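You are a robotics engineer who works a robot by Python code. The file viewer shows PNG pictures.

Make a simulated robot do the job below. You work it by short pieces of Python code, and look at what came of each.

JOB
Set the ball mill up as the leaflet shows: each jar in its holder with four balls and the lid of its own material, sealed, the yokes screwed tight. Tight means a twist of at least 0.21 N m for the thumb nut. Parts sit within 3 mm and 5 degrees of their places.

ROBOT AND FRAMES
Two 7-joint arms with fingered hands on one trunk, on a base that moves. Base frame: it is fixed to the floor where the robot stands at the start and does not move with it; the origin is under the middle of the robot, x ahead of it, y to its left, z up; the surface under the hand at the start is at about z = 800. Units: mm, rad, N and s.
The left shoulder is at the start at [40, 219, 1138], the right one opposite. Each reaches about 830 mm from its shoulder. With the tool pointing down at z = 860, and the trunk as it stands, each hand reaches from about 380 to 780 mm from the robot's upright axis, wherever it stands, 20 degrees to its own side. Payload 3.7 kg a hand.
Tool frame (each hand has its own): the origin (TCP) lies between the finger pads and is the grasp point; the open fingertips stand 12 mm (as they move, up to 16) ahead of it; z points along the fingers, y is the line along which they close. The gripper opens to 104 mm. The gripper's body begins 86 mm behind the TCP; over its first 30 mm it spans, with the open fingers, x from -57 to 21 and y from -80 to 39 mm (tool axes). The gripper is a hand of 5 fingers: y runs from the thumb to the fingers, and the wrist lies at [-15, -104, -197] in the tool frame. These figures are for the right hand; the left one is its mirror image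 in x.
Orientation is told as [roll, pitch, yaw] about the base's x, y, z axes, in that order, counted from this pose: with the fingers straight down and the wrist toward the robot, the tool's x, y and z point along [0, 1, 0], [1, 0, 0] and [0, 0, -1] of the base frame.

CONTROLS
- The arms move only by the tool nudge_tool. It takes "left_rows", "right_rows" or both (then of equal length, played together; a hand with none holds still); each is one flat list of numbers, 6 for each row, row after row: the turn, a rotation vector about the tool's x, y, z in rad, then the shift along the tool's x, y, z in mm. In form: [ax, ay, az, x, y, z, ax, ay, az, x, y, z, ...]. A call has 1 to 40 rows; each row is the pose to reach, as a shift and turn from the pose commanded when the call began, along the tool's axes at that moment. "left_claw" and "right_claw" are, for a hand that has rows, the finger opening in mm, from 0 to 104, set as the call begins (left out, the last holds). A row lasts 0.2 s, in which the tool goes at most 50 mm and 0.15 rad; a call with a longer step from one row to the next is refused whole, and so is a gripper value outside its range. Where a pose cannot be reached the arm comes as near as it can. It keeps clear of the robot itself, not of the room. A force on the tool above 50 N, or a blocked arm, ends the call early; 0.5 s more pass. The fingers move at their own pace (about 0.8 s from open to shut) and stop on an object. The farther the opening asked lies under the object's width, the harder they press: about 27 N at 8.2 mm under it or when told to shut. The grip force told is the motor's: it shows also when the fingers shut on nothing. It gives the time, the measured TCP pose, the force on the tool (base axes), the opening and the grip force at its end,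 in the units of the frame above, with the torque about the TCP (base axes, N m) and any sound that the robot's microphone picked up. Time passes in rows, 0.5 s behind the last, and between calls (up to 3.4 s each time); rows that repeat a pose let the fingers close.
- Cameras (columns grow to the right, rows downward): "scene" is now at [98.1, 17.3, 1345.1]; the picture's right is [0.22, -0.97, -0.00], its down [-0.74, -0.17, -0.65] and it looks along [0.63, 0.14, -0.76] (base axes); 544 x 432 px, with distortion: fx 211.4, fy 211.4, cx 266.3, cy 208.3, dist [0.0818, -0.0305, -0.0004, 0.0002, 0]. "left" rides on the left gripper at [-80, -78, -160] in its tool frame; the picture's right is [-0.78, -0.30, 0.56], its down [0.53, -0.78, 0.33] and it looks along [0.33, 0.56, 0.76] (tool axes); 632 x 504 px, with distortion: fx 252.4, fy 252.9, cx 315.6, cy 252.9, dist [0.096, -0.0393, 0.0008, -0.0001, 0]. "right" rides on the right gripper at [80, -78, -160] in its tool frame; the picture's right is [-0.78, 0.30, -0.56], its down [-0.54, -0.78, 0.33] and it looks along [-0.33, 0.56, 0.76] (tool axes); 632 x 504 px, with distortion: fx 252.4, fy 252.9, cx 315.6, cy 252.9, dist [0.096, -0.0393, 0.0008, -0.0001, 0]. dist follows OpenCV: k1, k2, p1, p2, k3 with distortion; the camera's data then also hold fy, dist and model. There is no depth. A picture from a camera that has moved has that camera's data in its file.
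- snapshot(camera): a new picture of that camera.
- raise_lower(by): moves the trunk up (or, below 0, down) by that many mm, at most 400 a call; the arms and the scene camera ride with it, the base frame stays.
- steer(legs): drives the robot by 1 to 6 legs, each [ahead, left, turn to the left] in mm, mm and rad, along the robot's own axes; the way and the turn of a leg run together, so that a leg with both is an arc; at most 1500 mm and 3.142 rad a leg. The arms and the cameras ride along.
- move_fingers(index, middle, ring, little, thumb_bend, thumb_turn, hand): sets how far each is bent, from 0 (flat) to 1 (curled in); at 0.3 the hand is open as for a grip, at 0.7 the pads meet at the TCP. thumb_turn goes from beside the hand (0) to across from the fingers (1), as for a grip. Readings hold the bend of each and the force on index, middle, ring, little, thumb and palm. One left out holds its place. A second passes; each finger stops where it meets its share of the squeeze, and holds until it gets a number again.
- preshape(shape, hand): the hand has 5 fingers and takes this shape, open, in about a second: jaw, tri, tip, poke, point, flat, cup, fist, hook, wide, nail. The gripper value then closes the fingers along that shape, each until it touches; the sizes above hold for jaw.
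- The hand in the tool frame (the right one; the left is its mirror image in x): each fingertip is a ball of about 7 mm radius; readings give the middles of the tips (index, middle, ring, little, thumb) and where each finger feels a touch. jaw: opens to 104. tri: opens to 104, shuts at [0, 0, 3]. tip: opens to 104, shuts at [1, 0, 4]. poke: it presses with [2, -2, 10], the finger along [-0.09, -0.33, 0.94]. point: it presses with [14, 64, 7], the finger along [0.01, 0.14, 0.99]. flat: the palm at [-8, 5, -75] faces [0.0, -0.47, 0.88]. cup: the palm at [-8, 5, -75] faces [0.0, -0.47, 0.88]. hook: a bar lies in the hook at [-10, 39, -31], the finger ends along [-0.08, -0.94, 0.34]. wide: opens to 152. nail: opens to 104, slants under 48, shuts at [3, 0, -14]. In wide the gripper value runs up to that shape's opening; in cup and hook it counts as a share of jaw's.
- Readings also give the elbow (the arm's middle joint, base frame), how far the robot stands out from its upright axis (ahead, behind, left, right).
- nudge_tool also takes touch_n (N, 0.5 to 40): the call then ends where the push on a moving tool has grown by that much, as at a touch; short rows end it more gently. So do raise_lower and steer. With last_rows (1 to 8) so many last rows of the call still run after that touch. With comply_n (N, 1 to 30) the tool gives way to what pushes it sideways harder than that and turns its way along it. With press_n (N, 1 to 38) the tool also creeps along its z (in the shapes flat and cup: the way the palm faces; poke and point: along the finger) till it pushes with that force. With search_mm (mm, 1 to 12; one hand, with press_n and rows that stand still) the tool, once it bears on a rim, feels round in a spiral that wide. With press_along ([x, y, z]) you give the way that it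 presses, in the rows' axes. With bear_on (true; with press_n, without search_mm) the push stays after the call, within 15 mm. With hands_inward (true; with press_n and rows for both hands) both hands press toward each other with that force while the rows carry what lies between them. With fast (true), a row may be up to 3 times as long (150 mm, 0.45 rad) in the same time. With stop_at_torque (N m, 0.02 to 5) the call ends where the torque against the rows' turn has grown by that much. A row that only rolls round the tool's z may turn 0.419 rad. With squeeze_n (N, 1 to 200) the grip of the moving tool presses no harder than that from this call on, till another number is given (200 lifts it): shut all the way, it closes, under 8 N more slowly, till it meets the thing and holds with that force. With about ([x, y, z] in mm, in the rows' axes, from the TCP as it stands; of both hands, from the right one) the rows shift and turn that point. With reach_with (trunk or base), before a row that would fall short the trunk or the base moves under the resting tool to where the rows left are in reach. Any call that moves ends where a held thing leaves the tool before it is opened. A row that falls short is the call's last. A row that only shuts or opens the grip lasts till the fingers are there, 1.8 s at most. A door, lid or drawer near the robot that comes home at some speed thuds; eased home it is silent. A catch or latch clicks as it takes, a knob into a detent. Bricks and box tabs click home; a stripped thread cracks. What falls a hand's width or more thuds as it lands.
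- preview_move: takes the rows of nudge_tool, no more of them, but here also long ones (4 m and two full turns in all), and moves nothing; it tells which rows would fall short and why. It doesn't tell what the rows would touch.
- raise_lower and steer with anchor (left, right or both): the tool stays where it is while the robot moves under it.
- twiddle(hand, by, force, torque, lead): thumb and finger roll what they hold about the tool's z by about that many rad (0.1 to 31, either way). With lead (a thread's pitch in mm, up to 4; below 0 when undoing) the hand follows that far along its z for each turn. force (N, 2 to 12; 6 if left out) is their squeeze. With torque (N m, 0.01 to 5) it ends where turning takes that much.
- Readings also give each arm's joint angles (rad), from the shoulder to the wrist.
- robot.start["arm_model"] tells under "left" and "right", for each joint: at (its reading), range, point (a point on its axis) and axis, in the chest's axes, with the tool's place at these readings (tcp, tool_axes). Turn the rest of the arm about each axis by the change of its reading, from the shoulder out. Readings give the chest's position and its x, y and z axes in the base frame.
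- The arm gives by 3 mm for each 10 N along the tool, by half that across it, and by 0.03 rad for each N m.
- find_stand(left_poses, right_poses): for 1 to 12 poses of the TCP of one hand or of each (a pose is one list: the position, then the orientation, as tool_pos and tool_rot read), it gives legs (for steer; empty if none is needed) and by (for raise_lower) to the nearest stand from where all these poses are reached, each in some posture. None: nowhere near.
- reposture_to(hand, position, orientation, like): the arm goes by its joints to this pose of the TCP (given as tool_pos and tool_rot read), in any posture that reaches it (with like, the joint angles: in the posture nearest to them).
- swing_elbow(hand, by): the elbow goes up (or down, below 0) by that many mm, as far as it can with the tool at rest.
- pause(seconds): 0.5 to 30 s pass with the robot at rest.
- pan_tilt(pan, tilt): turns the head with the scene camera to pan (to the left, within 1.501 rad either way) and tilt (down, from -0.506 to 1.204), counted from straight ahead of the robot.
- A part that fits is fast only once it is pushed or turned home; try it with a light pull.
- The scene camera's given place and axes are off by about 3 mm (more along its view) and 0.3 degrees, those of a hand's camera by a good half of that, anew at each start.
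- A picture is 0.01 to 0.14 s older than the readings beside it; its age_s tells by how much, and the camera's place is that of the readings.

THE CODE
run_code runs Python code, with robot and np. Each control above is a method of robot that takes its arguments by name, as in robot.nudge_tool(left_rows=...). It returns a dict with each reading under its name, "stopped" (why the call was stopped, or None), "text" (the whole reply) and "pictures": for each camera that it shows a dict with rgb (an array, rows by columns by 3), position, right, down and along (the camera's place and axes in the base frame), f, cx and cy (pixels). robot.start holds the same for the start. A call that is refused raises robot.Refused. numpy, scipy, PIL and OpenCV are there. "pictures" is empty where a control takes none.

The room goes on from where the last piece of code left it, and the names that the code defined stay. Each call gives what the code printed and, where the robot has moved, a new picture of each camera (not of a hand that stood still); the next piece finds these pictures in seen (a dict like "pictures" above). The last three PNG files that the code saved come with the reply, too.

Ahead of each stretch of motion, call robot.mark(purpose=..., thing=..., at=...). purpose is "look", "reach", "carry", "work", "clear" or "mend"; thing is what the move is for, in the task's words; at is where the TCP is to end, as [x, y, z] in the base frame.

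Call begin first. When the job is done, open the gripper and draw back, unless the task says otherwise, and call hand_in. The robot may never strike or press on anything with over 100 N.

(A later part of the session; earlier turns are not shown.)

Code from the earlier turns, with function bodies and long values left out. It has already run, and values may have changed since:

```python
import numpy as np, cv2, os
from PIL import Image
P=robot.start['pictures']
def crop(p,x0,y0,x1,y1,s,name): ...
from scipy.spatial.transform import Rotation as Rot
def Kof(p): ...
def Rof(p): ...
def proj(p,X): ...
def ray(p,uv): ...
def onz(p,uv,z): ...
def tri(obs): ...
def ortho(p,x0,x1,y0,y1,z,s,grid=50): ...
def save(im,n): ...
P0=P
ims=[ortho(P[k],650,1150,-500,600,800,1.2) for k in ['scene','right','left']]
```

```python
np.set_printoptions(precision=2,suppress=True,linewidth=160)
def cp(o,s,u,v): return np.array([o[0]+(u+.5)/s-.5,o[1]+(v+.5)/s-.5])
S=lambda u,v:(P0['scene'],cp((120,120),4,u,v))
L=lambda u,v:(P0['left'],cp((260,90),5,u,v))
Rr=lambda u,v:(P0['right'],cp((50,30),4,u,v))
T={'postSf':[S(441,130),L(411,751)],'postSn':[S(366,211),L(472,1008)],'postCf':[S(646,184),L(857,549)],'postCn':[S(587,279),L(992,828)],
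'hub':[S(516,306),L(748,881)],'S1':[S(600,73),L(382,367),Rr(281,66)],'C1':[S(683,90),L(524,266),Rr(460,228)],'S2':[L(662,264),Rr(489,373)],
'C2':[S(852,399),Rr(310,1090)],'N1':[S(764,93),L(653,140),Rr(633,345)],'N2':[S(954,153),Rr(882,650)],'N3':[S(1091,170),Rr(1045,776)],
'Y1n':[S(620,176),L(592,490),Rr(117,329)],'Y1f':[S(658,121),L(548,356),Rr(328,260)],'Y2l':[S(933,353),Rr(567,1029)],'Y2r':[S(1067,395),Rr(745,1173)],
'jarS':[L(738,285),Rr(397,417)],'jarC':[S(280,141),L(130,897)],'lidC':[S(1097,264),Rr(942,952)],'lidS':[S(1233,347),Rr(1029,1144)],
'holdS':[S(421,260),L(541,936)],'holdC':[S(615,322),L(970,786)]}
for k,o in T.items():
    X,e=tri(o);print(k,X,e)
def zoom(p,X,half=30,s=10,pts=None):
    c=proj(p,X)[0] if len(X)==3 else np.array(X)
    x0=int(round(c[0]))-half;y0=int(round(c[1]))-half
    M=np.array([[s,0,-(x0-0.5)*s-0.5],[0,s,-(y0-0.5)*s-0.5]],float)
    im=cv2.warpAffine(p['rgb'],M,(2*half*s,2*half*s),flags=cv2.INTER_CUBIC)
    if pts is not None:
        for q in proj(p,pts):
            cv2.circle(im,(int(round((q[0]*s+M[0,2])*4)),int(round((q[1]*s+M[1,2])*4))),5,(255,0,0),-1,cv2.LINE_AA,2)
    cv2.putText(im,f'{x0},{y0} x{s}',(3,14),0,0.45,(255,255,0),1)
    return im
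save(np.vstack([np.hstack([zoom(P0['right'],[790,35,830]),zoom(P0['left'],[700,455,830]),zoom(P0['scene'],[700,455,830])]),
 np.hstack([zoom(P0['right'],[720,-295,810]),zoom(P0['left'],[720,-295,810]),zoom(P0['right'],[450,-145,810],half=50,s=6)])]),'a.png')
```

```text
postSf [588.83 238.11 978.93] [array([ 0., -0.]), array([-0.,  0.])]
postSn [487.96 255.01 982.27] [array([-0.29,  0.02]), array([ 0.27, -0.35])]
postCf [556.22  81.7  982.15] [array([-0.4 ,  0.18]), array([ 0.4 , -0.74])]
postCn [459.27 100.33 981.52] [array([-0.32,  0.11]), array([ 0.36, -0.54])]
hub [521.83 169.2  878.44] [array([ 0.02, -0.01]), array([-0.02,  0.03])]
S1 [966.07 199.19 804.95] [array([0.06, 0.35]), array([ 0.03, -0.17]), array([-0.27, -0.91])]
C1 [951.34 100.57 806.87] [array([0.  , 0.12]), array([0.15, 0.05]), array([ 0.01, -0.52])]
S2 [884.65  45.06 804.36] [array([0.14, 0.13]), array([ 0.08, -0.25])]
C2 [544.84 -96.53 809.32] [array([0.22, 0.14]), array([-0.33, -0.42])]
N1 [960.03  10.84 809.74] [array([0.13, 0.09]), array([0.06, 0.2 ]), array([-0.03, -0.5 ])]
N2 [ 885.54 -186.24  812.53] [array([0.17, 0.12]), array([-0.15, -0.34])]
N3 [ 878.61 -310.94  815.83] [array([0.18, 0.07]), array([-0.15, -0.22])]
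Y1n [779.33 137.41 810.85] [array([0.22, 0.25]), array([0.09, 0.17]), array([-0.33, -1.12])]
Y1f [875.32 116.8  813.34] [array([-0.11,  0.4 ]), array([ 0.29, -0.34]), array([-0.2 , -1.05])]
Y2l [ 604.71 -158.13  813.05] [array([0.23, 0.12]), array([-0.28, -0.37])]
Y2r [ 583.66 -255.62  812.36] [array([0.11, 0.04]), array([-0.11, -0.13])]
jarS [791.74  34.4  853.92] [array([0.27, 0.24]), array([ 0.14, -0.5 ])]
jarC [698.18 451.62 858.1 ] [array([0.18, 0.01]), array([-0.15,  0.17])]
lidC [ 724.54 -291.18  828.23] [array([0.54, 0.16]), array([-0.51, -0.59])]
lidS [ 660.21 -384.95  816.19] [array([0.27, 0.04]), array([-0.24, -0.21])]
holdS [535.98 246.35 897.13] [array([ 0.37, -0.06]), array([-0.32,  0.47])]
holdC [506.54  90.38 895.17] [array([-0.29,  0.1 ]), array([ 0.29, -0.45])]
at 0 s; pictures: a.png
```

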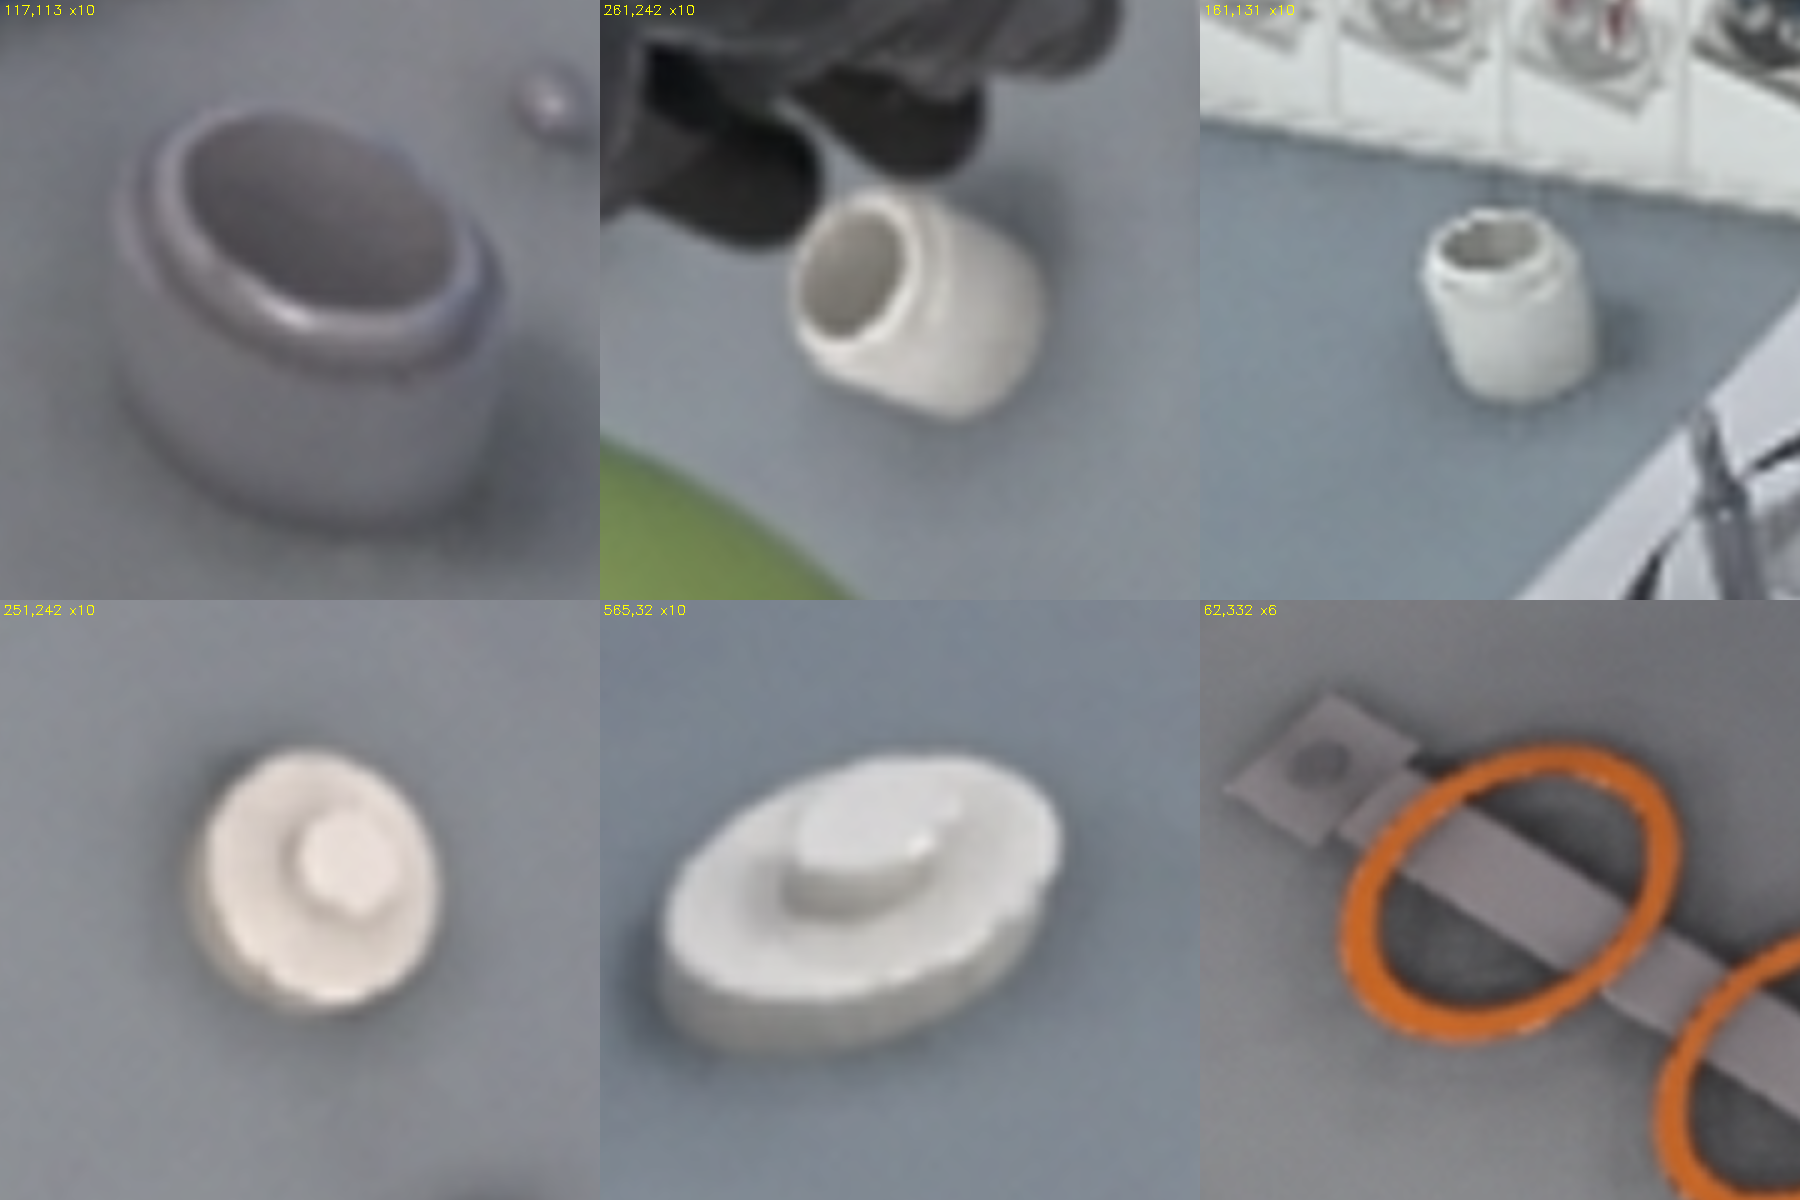

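```python
AM=robot.start['arm_model']
R0=np.array([[0,1,0],[1,0,0],[0,0,-1.]]).T
def rpy2R(r): return Rot.from_euler('xyz',r).as_matrix()@R0
def R2rpy(R): return Rot.from_matrix(R@R0.T).as_euler('xyz')
def fk(h,q,full=False):
    m=AM[h];R=np.eye(3);t=np.zeros(3);pts=[];ax=[]
    for i in range(7):
        a=np.array(m['axis'][i]);a/=np.linalg.norm(a);p=np.array(m['point'][i])
        pts.append(R@p+t);ax.append(R@a)
        Ri=Rot.from_rotvec(a*(q[i]-m['at'][i])).as_matrix()
        t=R@(p-Ri@p)+t;R=R@Ri
    X=R@np.array(m['tcp'])+t;Rt=R@np.array(m['tool_axes']).T
    return (X,Rt,np.array(pts),np.array(ax)) if full else (X,Rt)
def ik(h,X,R,q0,chest=(2,0,1137.5),head=0,marg=0.08,it=80):
    Rz=Rot.from_euler('z',head).as_matrix()
    Xc=Rz.T@(np.array(X,float)-chest);Rc=Rz.T@R
    rg=np.array(AM[h]['range']);q=np.array(q0,float)
    for k in range(it):
        x,r,pts,ax=fk(h,q,True)
        e=np.r_[(Xc-x)/300,Rot.from_matrix(Rc@r.T).as_rotvec()]
        if np.linalg.norm(e)<1e-4:break
        J=np.vstack([np.cross(ax,x-pts).T/300,ax.T])
        W=np.ones(7)
        for rep in range(2):
            Jw=J*W
            dq=W*(Jw.T@np.linalg.solve(Jw@Jw.T+0.002*np.eye(6),e))
            W=np.where(((q<=rg[:,0]+marg+1e-6)&(dq<0))|((q>=rg[:,1]-marg-1e-6)&(dq>0)),0,W)
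        dq*=min(1,0.3/max(1e-9,np.abs(dq).max()))
        q=np.clip(q+dq,rg[:,0]+marg,rg[:,1]-marg)
    return q,np.linalg.norm(e[:3])*300,np.linalg.norm(e[3:])
st=robot.start
for h in ['left','right']:
    print(fk(h,st[h+'_joint angles'])[0]+st['chest position'],st[h+'_tool_pos'])
def fs(**k):
    try: r=robot.find_stand(**k);return r['text']
    except Exception as e: return str(e)
print(fs(left_poses=[[966,199,812,0,0,0]]))
print(fs(left_poses=[[966,199,812,0,0,0],[537,246,955,0,0,0.6],[507,90,955,0,0,0.6],[698,452,840,0,0,0.6],[951,100,812,0,0,0]]))
print(fs(right_poses=[[350,-140,822,0,0,0],[310,-180,822,0,0,0],[537,246,955,0,0,1.3]]))
print(fs(right_poses=[[792,34,840,0,0,0.5],[537,246,925,0,0,1.3]]))
print(fs(left_poses=[[792,34,840,0,0,0.0],[537,246,925,0,0,0.6]]))
crop(P0['left'],480,360,632,504,6,'a.png')
crop(P0['scene'],0,220,544,432,3,'b.png')
```

```text
[ 399.52  213.32 1197.7 ] [401.6, 213.4, 1195.2]
[ 543.15 -225.06 1129.76] [546.5, -225.1, 1127.6]
legs: [[300.0, 0.0, 0.0], [0.0, 0.0, -0.262]]
by: 0.0
legs: [[300.0, 225.0, 0.0], [0.0, 0.0, -0.262]]
by: 0.0
legs: [[75.0, 225.0, 0.0]]
by: 0.0
legs: [[225.0, 75.0, 0.0]]
by: 0.0
legs: [[75.0, -75.0, 0.0], [0.0, 0.0, -0.524]]
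by: 0.0
at 0 s; pictures: scene, a.png, b.png
```

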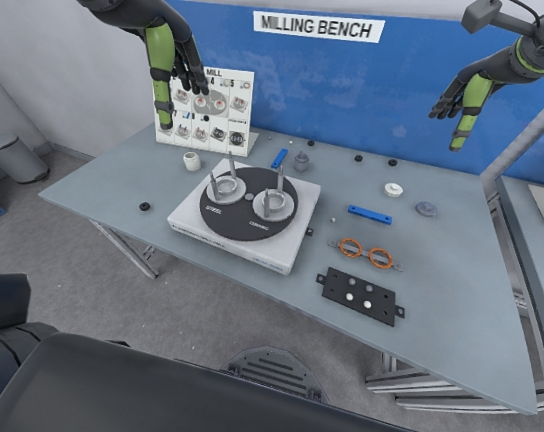

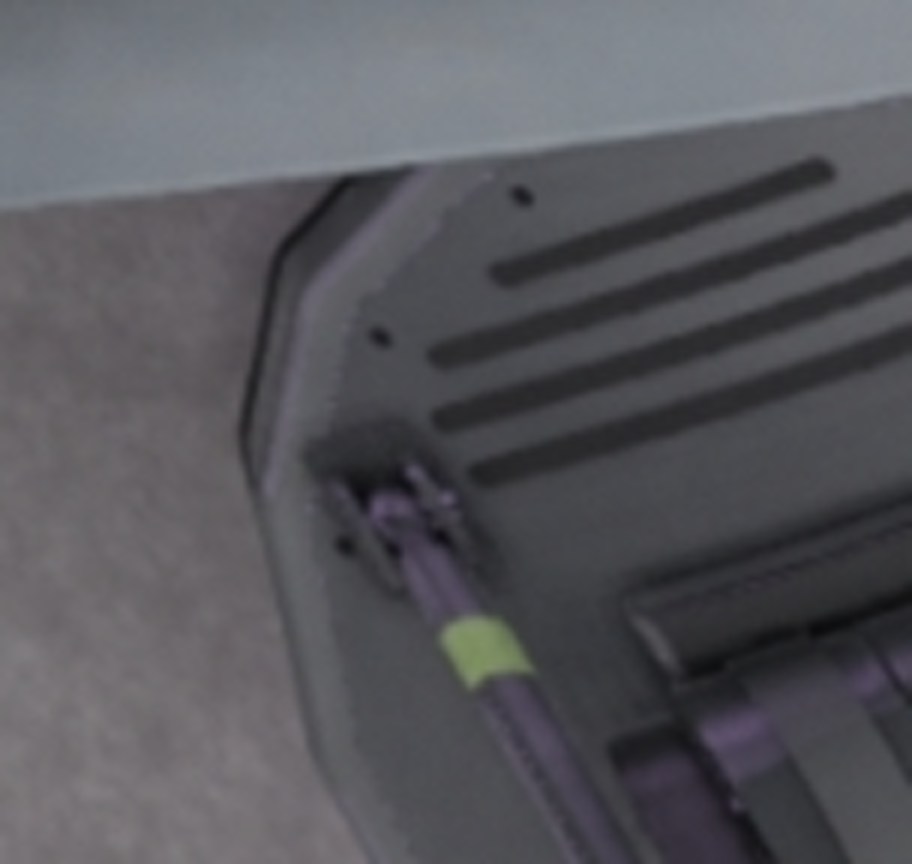

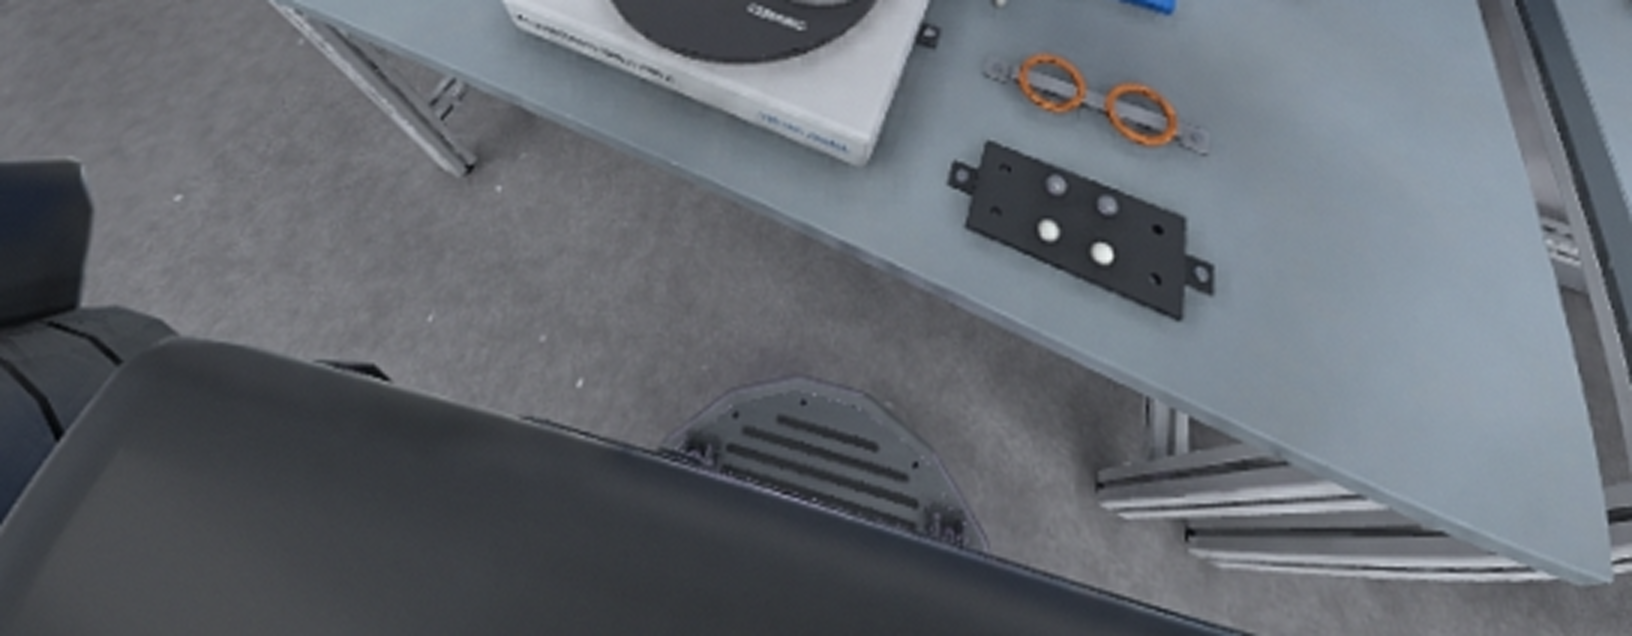

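```python
ps=P0['scene']
sil=[(175,338),(300,362),(420,390),(530,417),(660,447),(800,487),(1000,553),(1200,622)]
for u,v in sil:
    print(onz(ps,cp((0,220),3,u,v),800),onz(ps,cp((0,220),3,u,v),750))
print('anchor',tri([(ps,cp((0,220),3,700,452)),(P0['left'],cp((480,360),6,392,512))]))
print('strut ring ray',[onz(P0['left'],cp((480,360),6,487,650),z) for z in (300,400,500)])
print('strut end ray',[onz(P0['left'],cp((480,360),6,605,860),z) for z in (400,500,600,700)])
print('column',[onz(P0['left'],cp((480,360),6,630,605),z) for z in (200,300,400)])
print('edge',onz(ps,cp((0,220),3,600,130),800),onz(ps,cp((0,220),3,1200,408),800), onz(P0['left'],cp((480,360),6,0,208),800),onz(P0['left'],cp((480,360),6,900,97),800))
print('legs',onz(ps,cp((0,220),3,465,172),0),onz(ps,cp((0,220),3,1100,488),0),onz(ps,cp((0,220),3,1188,540),0))
print('base front',[onz(ps,cp((0,220),3,800,378),z) for z in (200,250,300)])
for h in ['left']:
    m=AM[h];p=np.array(m['point']);print(np.linalg.norm(p[3]-p[1]),np.linalg.norm(p[5]-p[3]),np.linalg.norm(p[6]-p[5]), np.array(m['tool_axes'])@(p[5]-m['tcp']))
```

```text
[103.58 484.88 800.  ] [104.08 527.77 750.  ]
[109.32 386.42 800.  ] [110.35 420.28 750.  ]
[111.68 293.47 800.  ] [112.93 318.81 750.  ]
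[113.32 211.05 800.  ] [114.71 228.82 750.  ]
[116.77 118.08 800.  ] [118.48 127.32 750.  ]
[117.62  21.94 800.  ] [119.41  22.36 750.  ]
[ 115.96 -104.52  800.  ] [ 117.6 -115.7  750. ]
[ 112.61 -218.36  800.  ] [ 113.94 -239.97  750.  ]
anchor (array([139.32, 164.44, 282.09]), [array([-0.94,  0.27]), array([ 0.83, -1.06])])
strut ring ray [array([ 89.08, 164.94, 300.  ]), array([111.4 , 161.84, 400.  ]), array([133.72, 158.74, 500.  ])]
strut end ray [array([ 42.9 , 164.81, 400.  ]), array([ 72.39, 161.4 , 500.  ]), array([101.88, 157.99, 600.  ]), array([131.37, 154.57, 700.  ])]
column [array([ 68.14, 104.41, 200.  ]), array([ 90.34, 106.82, 300.  ]), array([112.54, 109.22, 400.  ])]
edge [318.  255.5 800. ] [ 222.28 -236.62  800.  ] [305.27 191.03 800.  ] [270.27  12.31 800.  ]
legs [492.09 842.83   0.  ] [ 255.84 -436.68    0.  ] [ 223.82 -561.32    0.  ]
base front [array([257.81,  54.04, 200.  ]), array([250.83,  52.43, 250.  ]), array([243.86,  50.83, 300.  ])]
317.80311515150385 293.4429246037464 55.04043967847638 [  14.98 -104.44 -197.26]
at 0 s; pictures: none, as the robot has not moved
```

```python
from scipy.spatial.transform import Slerp
last=dict(robot.start)
def pose(h): return np.array(last[h+'_tool_pos'],float),rpy2R(last[h+'_tool_rot'])
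def rows_of(X0,Rm0,poses):
    out=[]
    for X,R in poses:
        out+=list(Rot.from_matrix(Rm0.T@R).as_rotvec())+list(Rm0.T@(np.array(X,float)-X0))
    return [float(v) for v in out]
def pv(h,poses):
    X0,Rm0=pose(h)
    try: return robot.preview_move(**{h+'_rows':rows_of(X0,Rm0,poses)})
    except robot.Refused as e: return {'text':'REF '+str(e)}
r=pv('left',[([700,219,812],rpy2R([0,0,0])),([720,219,812],rpy2R([0,0,0])),([740,219,812],rpy2R([0,0,0])),([760,219,812],rpy2R([0,0,0]))]);print(r.keys());print(r['text'])
for z in (780,850,920):
    Rq=rpy2R([0,-0.6,1.57])
    r=pv('right',[([400,-100,z],Rq)]+[([x,0,z],Rq) for x in range(300,-21,-20)]);print(z,r['text'])
```

```text
dict_keys(['stopped', 'text', 'left hand would fall short', 'left fingertips at the last pose, as now bent (base frame)', 'pictures'])
left hand would fall short: row 4 (row 4: the arm is stretched; short by 18.0 mm and 0.0 rad; no clear posture reaches the last pose from here; it does with the base 100.0 mm ahead and 0.0 to the left; with reach_with the robot looks for a place from which the rows are in reach)
left fingertips at the last pose, as now bent (base frame): [[818.0, 213.0, 811.0], [819.0, 230.0, 810.0], [820.0, 247.0, 814.0], [817.0, 262.0, 833.0], [701.0, 219.0, 812.0]]
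780 right hand would fall short: row 1, 11, 12, 13, 14, 15, 16, 17, 18 (row 1: joint 7 at its end (1 is at the shoulder); short by 198.0 mm and 0.838 rad; no clear posture reaches the last pose from here; it does with the base -71.0 mm ahead and 71.0 to the left; it does with the tool turned by [0.0, 0.436, 0.297] rad about the base axes; with reach_with the robot looks for a place from which the rows are in reach)
right fingertips at the last pose, as now bent (base frame): [[-29.0, 48.0, 811.0], [-12.0, 49.0, 810.0], [5.0, 47.0, 814.0], [20.0, 35.0, 828.0], [-22.0, -49.0, 745.0]]
850 right hand would fall short: row 1, 2, 3, 10, 11, 12, 13, 14, 15, 16, 17, 18 (row 1: joint 7 at its end (1 is at the shoulder); short by 159.0 mm and 0.838 rad; no clear posture reaches the last pose from here; it does with the base 200.0 mm ahead and 0.0 to the left; with reach_with the robot looks for a place from which the rows are in reach)
right fingertips at the last pose, as now bent (base frame): [[-29.0, 48.0, 881.0], [-12.0, 49.0, 880.0], [5.0, 47.0, 884.0], [20.0, 35.0, 898.0], [-22.0, -49.0, 815.0]]
920 right hand would fall short: row 1, 2, 3, 4, 6, 7, 8, 9, 10, 11, 12, 13, 14, 15, 16, 17, 18 (row 1: joint 7 at its end (1 is at the shoulder); short by 140.0 mm and 0.838 rad; no clear posture reaches the last pose from here; it does with the base 100.0 mm ahead and 0.0 to the left and the trunk moved by -300.0; with reach_with the robot looks for a place from which the rows are in reach)
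right fingertips at the last pose, as now bent (base frame): [[-29.0, 48.0, 951.0], [-12.0, 49.0, 950.0], [5.0, 47.0, 954.0], [20.0, 35.0, 968.0], [-23.0, -49.0, 885.0]]
at 0 s; pictures: scene
```

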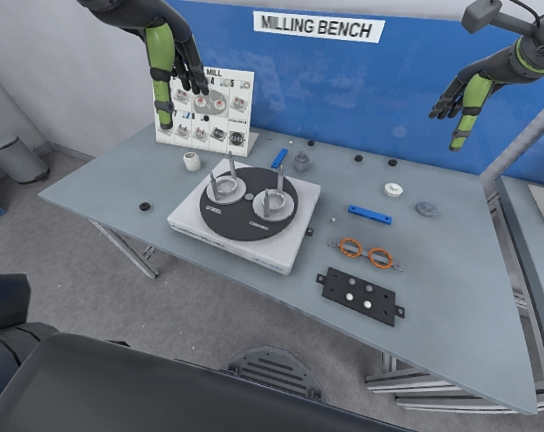

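```python
import re
for z in (700,760,820,880,940):
    Rq=rpy2R([0,-0.6,-1.57])
    pre=[([400,200,z+100],rpy2R([0,-0.3,-0.7])),([400,100,z],Rq)]
    for y in (0,):
        r=pv('left',pre+[([x,y,z],Rq) for x in range(300,-41,-20)]);print(z,y,r['left hand would fall short'])
```

```text
Traceback (most recent call last):
  File "code8", line 7, in <module>
    r=pv('left',pre+[([x,y,z],Rq) for x in range(300,-41,-20)]);print(z,y,r['left hand would fall short'])
                                                                          ~^^^^^^^^^^^^^^^^^^^^^^^^^^^^^^
KeyError: 'left hand would fall short'
at 0 s; pictures: scene
```

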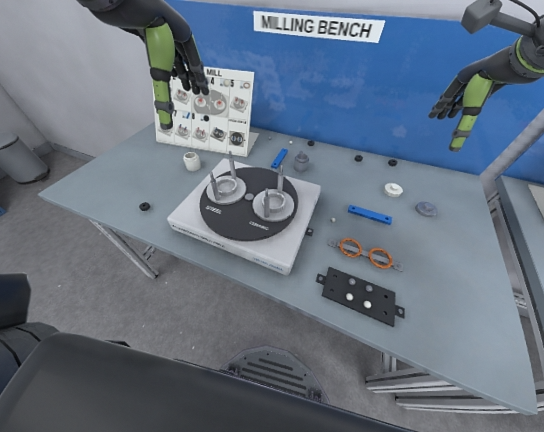

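```python
for z in (700,740,780,820,860,900,940):
    Rq=rpy2R([0,-0.6,-1.57])
    pre=[([400,200,z+100],rpy2R([0,-0.3,-0.7])),([400,100,z],Rq)]
    for y in (0,):
        r=pv('left',pre+[([x,y,z],Rq) for x in range(300,-41,-20)]);print(z,y,r['text'].split('\n')[0][:260])
```

```text
700 0 every row is in reach
740 0 left hand would fall short: row 20 (row 20: the arm would meet the robot's body; short by 13.0 mm and 0.0 rad; the last pose is in reach with the trunk moved by 50.0 mm; with reach_with the robot looks for a place from which the rows are in reach)
780 0 left hand would fall short: row 18, 19, 20 (row 18: the arm would meet the robot's body; short by 9.0 mm and 0.0 rad; no clear posture reaches the last pose from here; it does with the base -100.0 mm ahead and 0.0 to the left; it does with the tool turned by [
820 0 left hand would fall short: row 14, 15, 16, 17, 18, 19, 20 (row 14: joint 4 at its end (1 is at the shoulder); short by 22.0 mm and 0.0 rad; no clear posture reaches the last pose from here; it does with the base 200.0 mm ahead and 0.0 to the left; with reach_
860 0 left hand would fall short: row 10, 11, 12, 13, 14, 15, 16, 17, 18, 19, 20 (row 10: joint 4 at its end (1 is at the shoulder); short by 11.0 mm and 0.0 rad; no clear posture reaches the last pose from here; it does with the base 200.0 mm ahead and 0.0 to the l
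900 0 left hand would fall short: row 8, 9, 10, 11, 12, 13, 14, 15, 16, 17, 18, 19, 20 (row 8: joint 4 at its end (1 is at the shoulder); short by 9.0 mm and 0.0 rad; no clear posture reaches the last pose from here; it does with the base 100.0 mm ahead and 0.0 to t
940 0 left hand would fall short: row 7, 8, 9, 10, 11, 12, 13, 14, 15, 16, 17, 18, 19, 20 (row 7: joint 4 at its end (1 is at the shoulder); short by 13.0 mm and 0.0 rad; no clear posture reaches the last pose from here; it does with the base 100.0 mm ahead and 0.0
at 0 s; pictures: scene
```

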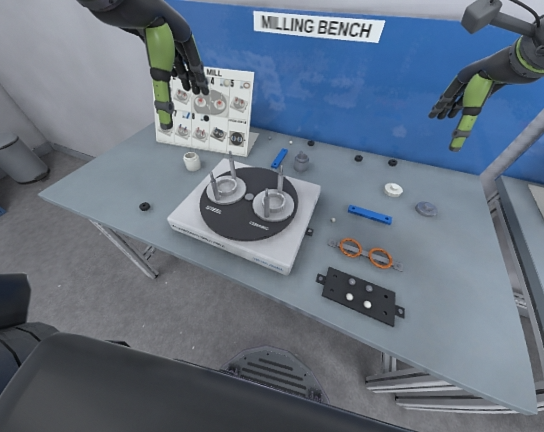

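```python
for z in (800,830,860,890,920,960,1000):
  for pit in (-0.6,-1.2):
    Rq=rpy2R([0,pit,-1.57])
    pre=[([450,100,z+100],rpy2R([0,-0.3,-0.7])),([400,-70,z],Rq)]
    xs=list(range(300,-41,-20))
    r=pv('left',pre+[([x,-70,z],Rq) for x in xs]);t=r['text'].split('\n')[0]
    m=re.search(r'\(row (\d+): ([^;]*);',t)
    print(z,pit,(xs[int(m.group(1))-3],m.group(1),m.group(2)) if m else t)
```

```text
800 -0.6 (60, '15', "the arm would meet the robot's body")
800 -1.2 (-20, '19', "the arm would meet the robot's body")
830 -0.6 (60, '15', "the arm would meet the robot's body")
830 -1.2 (20, '17', "the arm would meet the robot's body")
860 -0.6 (120, '12', 'joint 4 at its end (1 is at the shoulder)')
860 -1.2 (60, '15', "the arm would meet the robot's body")
890 -0.6 (160, '10', 'joint 4 at its end (1 is at the shoulder)')
890 -1.2 (80, '14', "the arm would meet the robot's body")
920 -0.6 (180, '9', 'joint 4 at its end (1 is at the shoulder)')
920 -1.2 (120, '12', "the arm would meet the robot's body")
960 -0.6 (200, '8', 'joint 4 at its end (1 is at the shoulder)')
960 -1.2 (120, '12', "the arm would meet the robot's body")
1000 -0.6 (220, '7', 'joint 4 at its end (1 is at the shoulder)')
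1000 -1.2 (160, '10', 'joint 4 at its end (1 is at the shoulder)')
at 0 s; pictures: scene
```

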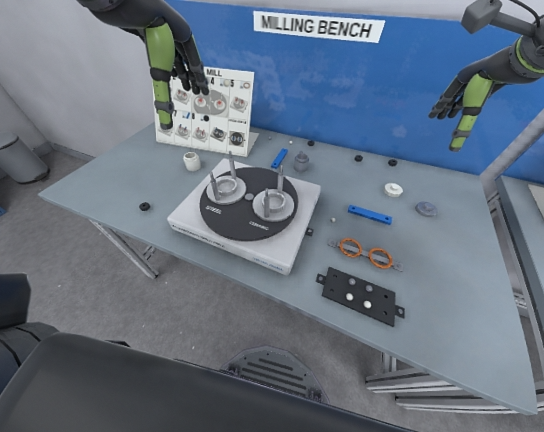

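```python
import time
t0=time.time()
def short(t):
    if t.startswith('every'): return 'ok'
    m=re.search(r'\(row (\d+): ([^;]*);',t)
    if not m: return t[:30]
    s=m.group(2)
    s=s.replace(" at its end (1 is at the shoulder)","").replace("the arm would meet the ","").replace('joint ','j').replace('the arm is ','')
    return s[:7]
for z in (950,):
  for x in (280,340,400):
    for y in (350,230,150,70,-10,-100,-200):
        o=[]
        for yaw in (-135,-90,-45,0,45,90):
            R=rpy2R([0,0,np.radians(yaw)])
            r=pv('left',[([450,200,z],rpy2R([0,0,np.radians(yaw)/2])),([450,y,z],R),([x,y,z],R)])
            o.append(short(r['text']))
        print(z,x,y,' | '.join(f'{s:7s}' for s in o))
print(time.time()-t0)
```

```text
950 280 350 ok      | ok      | ok      | j4      | j4      | ok     
950 280 230 ok      | ok      | j4      | j4      | j4      | j3, 7  
950 280 150 ok      | ok      | j4      | j4      | j4      | ok     
950 280 70 ok      | ok      | j4      | j4      | ok      | ok     
950 280 -10 ok      | ok      | ok      | ok      | ok      | robot's
950 280 -100 ok      | ok      | ok      | ok      | ok      | j2, 6  
950 280 -200 ok      | ok      | ok      | j2      | j2      | j2, 6  
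950 340 350 ok      | ok      | ok      | ok      | ok      | ok     
950 340 230 ok      | ok      | ok      | j4      | j4      | ok     
950 340 150 ok      | ok      | ok      | j4      | ok      | ok     
950 340 70 ok      | ok      | ok      | ok      | ok      | ok     
950 340 -10 ok      | ok      | ok      | ok      | ok      | ok     
950 340 -100 ok      | ok      | ok      | ok      | ok      | j2, 6  
950 340 -200 ok      | ok      | ok      | ok      | j2      | j2, 6  
950 400 350 ok      | ok      | ok      | ok      | ok      | ok     
950 400 230 ok      | ok      | ok      | ok      | ok      | ok     
950 400 150 ok      | ok      | ok      | ok      | ok      | ok     
950 400 70 ok      | ok      | ok      | ok      | ok      | ok     
950 400 -10 ok      | ok      | ok      | ok      | ok      | ok     
950 400 -100 ok      | ok      | ok      | ok      | ok      | j2, 6  
950 400 -200 ok      | ok      | ok      | ok      | j2      | j2, 6  
43.228107213974
at 0 s; pictures: scene
```

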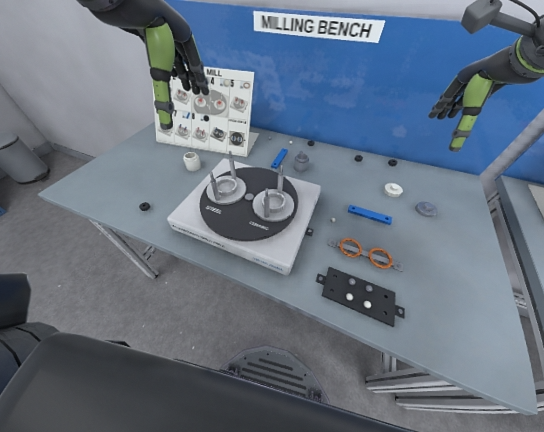

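```python
TH=np.radians(-10.7);E1=np.array([np.cos(TH),np.sin(TH)]);E2=np.array([-np.sin(TH),np.cos(TH)])
def tst(hand,stn,xy,z,yaws):
    d,l=np.dot(xy,E1)-stn[0],np.dot(xy,E2)-stn[1]
    o=[]
    for yaw in yaws:
        y_,w=(l,yaw) if hand=='L' else (-l,-yaw)
        R=rpy2R([0,0,np.radians(w)])
        r=pv('left',[([450,200,z+40],rpy2R([0,0,np.radians(w)/2 if d<600 else 0])),([450,y_,z+40],R),([d,y_,z],R)])
        o.append(f"{yaw}:{short(r['text'])}")
    return f'{hand} ({d:.0f},{l:.0f}) '+' '.join(o)
stn=(205,310)
for n,h,xy,z,yw in [('jarS','R',(792,34),840,(0,30,60)),('jarC','L',(698,452),840,(0,-45,-90)),
 ('hS','R',(537,246),925,(45,90,125)),('hS','L',(537,246),925,(-45,-90,-125,45)),('hC','L',(507,90),925,(-45,-90,-125,45)),('hC','R',(507,90),925,(45,90,125)),
 ('S1','L',(966,199),812,(0,-15)),('C1','R',(951,100),812,(0,15)),('S2','R',(884,45),812,(0,15)),
 ('S3','R',(348,-144),820,(0,45,90)),('C3','R',(310,-138),820,(0,45,90)),('ring','R',(452,-145),815,(0,30)),
 ('N4','L',(465,515),812,(0,-45,-90)),('pn','L',(488,255),990,(-45,-90)),('pn','R',(459,100),990,(45,90))]:
    print(n,tst(h,stn,np.array(xy),z,yw))
```

```text
jarS R (567,-130) 0:ok 30:ok 60:ok
jarC L (397,264) 0:ok -45:ok -90:ok
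hS R (277,31) 45:ok 90:ok 125:ok
hS L (277,31) -45:j4 -90:ok -125:ok 45:ok
hC L (276,-127) -45:ok -90:ok -125:ok 45:j2, 6
hC R (276,-127) 45:j4 90:ok 125:ok
S1 L (707,65) 0:ok -15:ok
C1 R (711,-35) 0:ok 15:ok
S2 R (655,-102) 0:ok 15:ok
S3 R (164,-387) 0:j4 45:ok 90:ok
C3 R (125,-388) 0:j4 45:ok 90:ok
ring R (266,-369) 0:ok 30:ok
N4 L (156,282) 0:j4 -45:j4 -90:ok
pn L (227,31) -45:j4 -90:j4
pn R (227,-127) 45:j4 90:j4
at 0 s; pictures: scene
```

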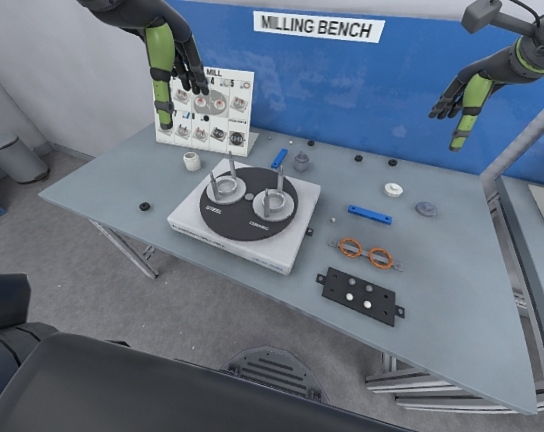

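```python
LOG=[]
def upd(r,show=True,h=None):
    for k,v in r.items():
        if k not in('pictures',): last[k]=v
    LOG.append({k:v for k,v in r.items()})
    if show:
        s=f"t={r.get('time_s')} stopped={r.get('stopped')}"
        for hh in ([h] if h else ['left','right']):
            if hh+'_tool_pos' in r:
                s+=f"\n {hh}: {r[hh+'_tool_pos']} {r[hh+'_tool_rot']} F{r.get(hh+'_wrist_force')} T{r.get(hh+'_torque')} w={r.get(hh+'_width')} g={r.get(hh+'_gripper_force')} ff={r.get(hh+'_finger forces')}"
        known=('time_s','left_','right_','trunk','robot x','stands','chest','head')
        ex=[l for l in r['text'].split('\n') if not l.startswith(known)]
        print(s,ex if ex else '')
    return r
tgt=np.array([510,-165,1095.])
q,e1,e2=ik('right',tgt,rpy2R([0,0,0.3]),[1.857,0.827,-1.353,1.662,1.33,-1.54,0.81]);print(q,e1,e2)
robot.mark(purpose='reach',thing='steel jar',at=[792,34,838])
r=upd(robot.reposture_to(hand='right',position=tgt.tolist(),orientation=[0,0,0.3],like=q.tolist()))
r=upd(robot.preshape(shape='tri',hand='right'))
print(r['text'])
```

```text
[ 1.78  0.83 -1.33  1.82  1.39 -1.42  0.71] 0.0007355679808589118 2.611113271928708e-06
t=6.1 stopped=None
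 left: [401.8, 213.4, 1195.2] [-0.002, 0.003, 0.001] F[-0.3, 0.3, 0.3] T[-0.04, -0.03, -0.03] w=103.5 g=0.1 ff=[0.1, 0.0, 0.0, 0.0, 0.0, 0.1]
 right: [509.7, -165.7, 1096.6] [0.001, 0.003, 0.302] F[0.0, -0.6, -0.3] T[-0.02, 0.0, -0.01] w=103.8 g=0.0 ff=[0.0, 0.1, 0.0, 0.0, 0.0, 0.0] 
t=7.0 stopped=None
 left: [401.8, 213.4, 1195.2] [-0.002, 0.003, 0.001] F[-0.7, 0.4, 0.1] T[0.01, 0.02, 0.01] w=103.5 g=0.1 ff=[0.1, 0.0, 0.1, 0.1, 0.0, 0.0]
 right: [509.7, -165.7, 1096.6] [0.001, 0.003, 0.302] F[-0.6, -0.8, -0.8] T[-0.03, -0.02, 0.0] w=102.0 g=0.0 ff=[0.0, 0.1, 0.0, 0.0, 0.0, 0.1] 
time_s: 7.0
left_tool_pos: [401.8, 213.4, 1195.2]
left_tool_rot: [-0.002, 0.003, 0.001]
left_wrist_force: [-0.7, 0.4, 0.1]
left_torque: [0.01, 0.02, 0.01]
left_width: 103.5
left_gripper_force: 0.1
left_shape: jaw
left_bend: [0.3, 0.3, 0.3, 0.3, 0.3, 0.97]
left_finger forces: [0.1, 0.0, 0.1, 0.1, 0.0, 0.0]
left_fingertips: [[-6.1, 57.7, 2.9], [10.3, 59.3, 3.9], [28.1, 60.1, -0.1], [43.1, 56.8, -18.5], [0.1, -58.7, 1.7]]
left_joint angles: [2.07, 0.944, -1.216, 2.012, 1.593, -1.819, 1.056]
left_elbow: [212.6, 463.2, 1241.0]
right_tool_pos: [509.7, -165.7, 1096.6]
right_tool_rot: [0.001, 0.003, 0.302]
right_wrist_force: [-0.6, -0.8, -0.8]
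right_torque: [-0.03, -0.02, 0.0]
right_width: 102.0
right_gripper_force: 0.0
right_shape: tri
right_bend: [0.31, 0.3, 0.94, 0.93, 0.3, 0.97]
right_finger forces: [0.0, 0.1, 0.0, 0.0, 0.0, 0.1]
right_fingertips: [[7.9, 57.8, 3.7], [-9.1, 59.4, 4.2], [-25.6, -7.3, -53.2], [-35.9, -9.3, -57.9], [-0.1, -58.4, 1.4]]
right_joint angles: [1.74, 0.824, -1.274, 1.829, 1.372, -1.457, 0.707]
right_elbow: [267.4, -438.8, 1180.5]
trunk travel left (down, up): [-375.0, 96.0]
robot x, y, heading: [-0.7, -0.0, -0.0]
stands out: [588.0, 359.0, 537.0, 511.0]
chest position: [3.3, 0.1, 1138.8]
chest axes: [[1.0, 0.0, -0.0018], [0.0, 1.0, -0.0002], [0.0018, 0.0002, 1.0]]
head pan, tilt: [0.223, 0.862]
at 7 s; pictures: scene, right
```

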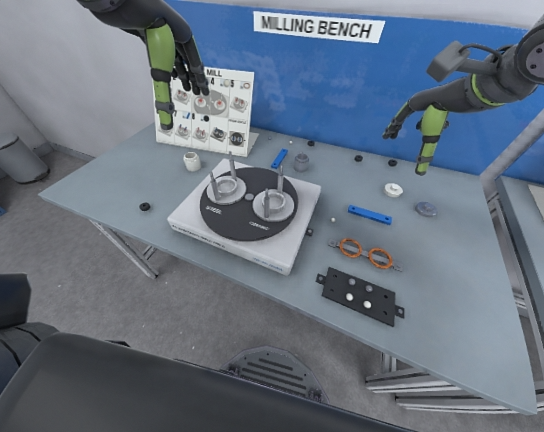

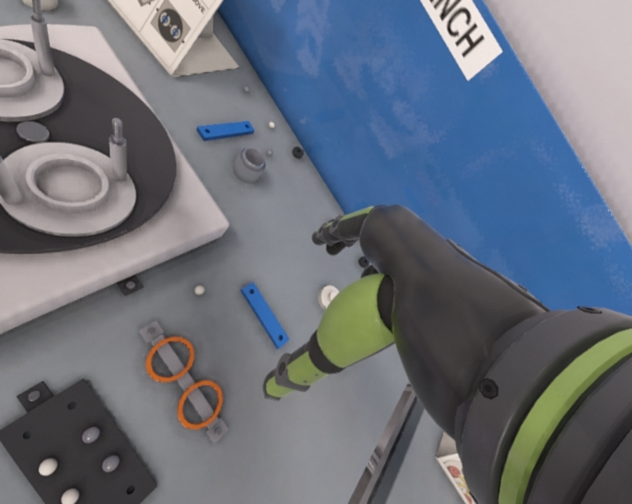

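```python
PICS=[]
def keep(pics,tag=''):
    out={}
    for k,p in pics.items():
        p=dict(p);p['cam']=k;p['tag']=tag;p['t']=last['time_s']
        p['rd']={a:last[a] for a in last if a.startswith(('left_','right_','robot x','head','chest'))}
        p['id']=len(PICS);PICS.append(p);out[k]=p
    return out
_l=last;last=dict(robot.start);A0=keep(P0,'start');last=_l
A1=keep(seen,'posture')
def drive_to(d,l,hrel=0.0,**k):
    x0,y0,h0=last['robot x, y, heading']
    tgt=d*E1+l*E2;th=TH+hrel-h0
    v=Rot.from_euler('z',-h0).as_matrix()[:2,:2]@(tgt-[x0,y0])
    if abs(th)>1e-4:
        V=np.array([[np.sin(th),-(1-np.cos(th))],[1-np.cos(th),np.sin(th)]])/th
        v=np.linalg.solve(V,v)
    r=upd(robot.steer(legs=[[float(v[0]),float(v[1]),float(th)]],**k))
    b=np.array(last['robot x, y, heading']);print('base',b,b[:2]@E1,b[:2]@E2,np.degrees(b[2]-TH))
    return r
robot.mark(purpose='reach',thing='ceramic jar',at=[698,452,838])
upd(robot.preshape(shape='tri',hand='left'),show=False)
robot.mark(purpose='reach',thing='steel jar',at=[792,34,838])
r=drive_to(212,325)
```

```text
t=10.9 stopped=None
 left: [701.7, 408.3, 1194.1] [-0.001, 0.004, -0.19] F[0.8, 0.5, 0.4] T[-0.04, 0.02, 0.01] w=101.9 g=0.1 ff=[0.0, 0.0, 0.0, 0.1, 0.0, 0.0]
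 right: [737.8, 15.7, 1095.2] [0.003, 0.003, 0.113] F[-0.8, -0.4, 0.1] T[-0.01, 0.0, 0.0] w=102.0 g=0.1 ff=[0.0, 0.0, 0.0, 0.1, 0.0, 0.1] 
base [266.4  274.7   -0.19] 210.765429752801 319.38532154924883 -0.1861981074856423
at 11 s; pictures: scene, right, left
```

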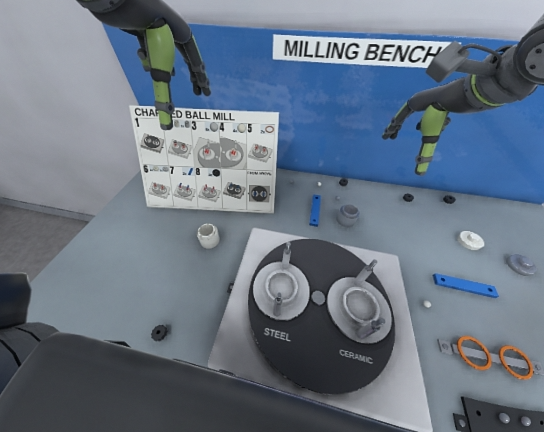

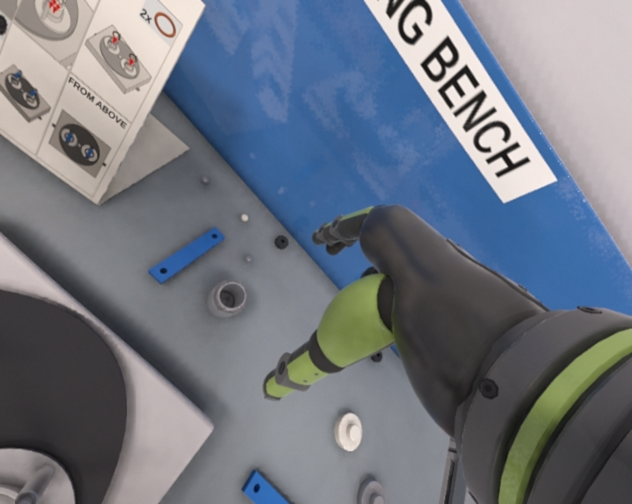

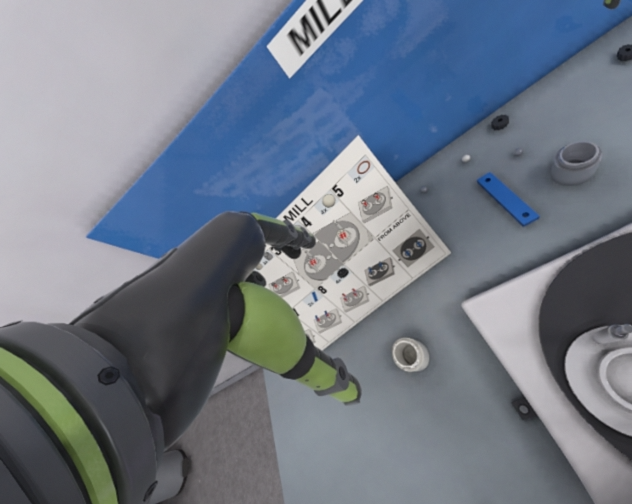

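```python
A2=keep(seen,'standB')
crop(A2['scene'],122,98,288,220,9,'a.png')
crop(A2['right'],0,0,215,210,6,'b.png')
save(np.hstack([zoom(A2['right'],[792,34,835]),zoom(A2['left'],[698,452,835]),zoom(A2['left'],[792,34,835])]),'c.png')
```

```text
at 11 s; pictures: a.png, b.png, c.png
```

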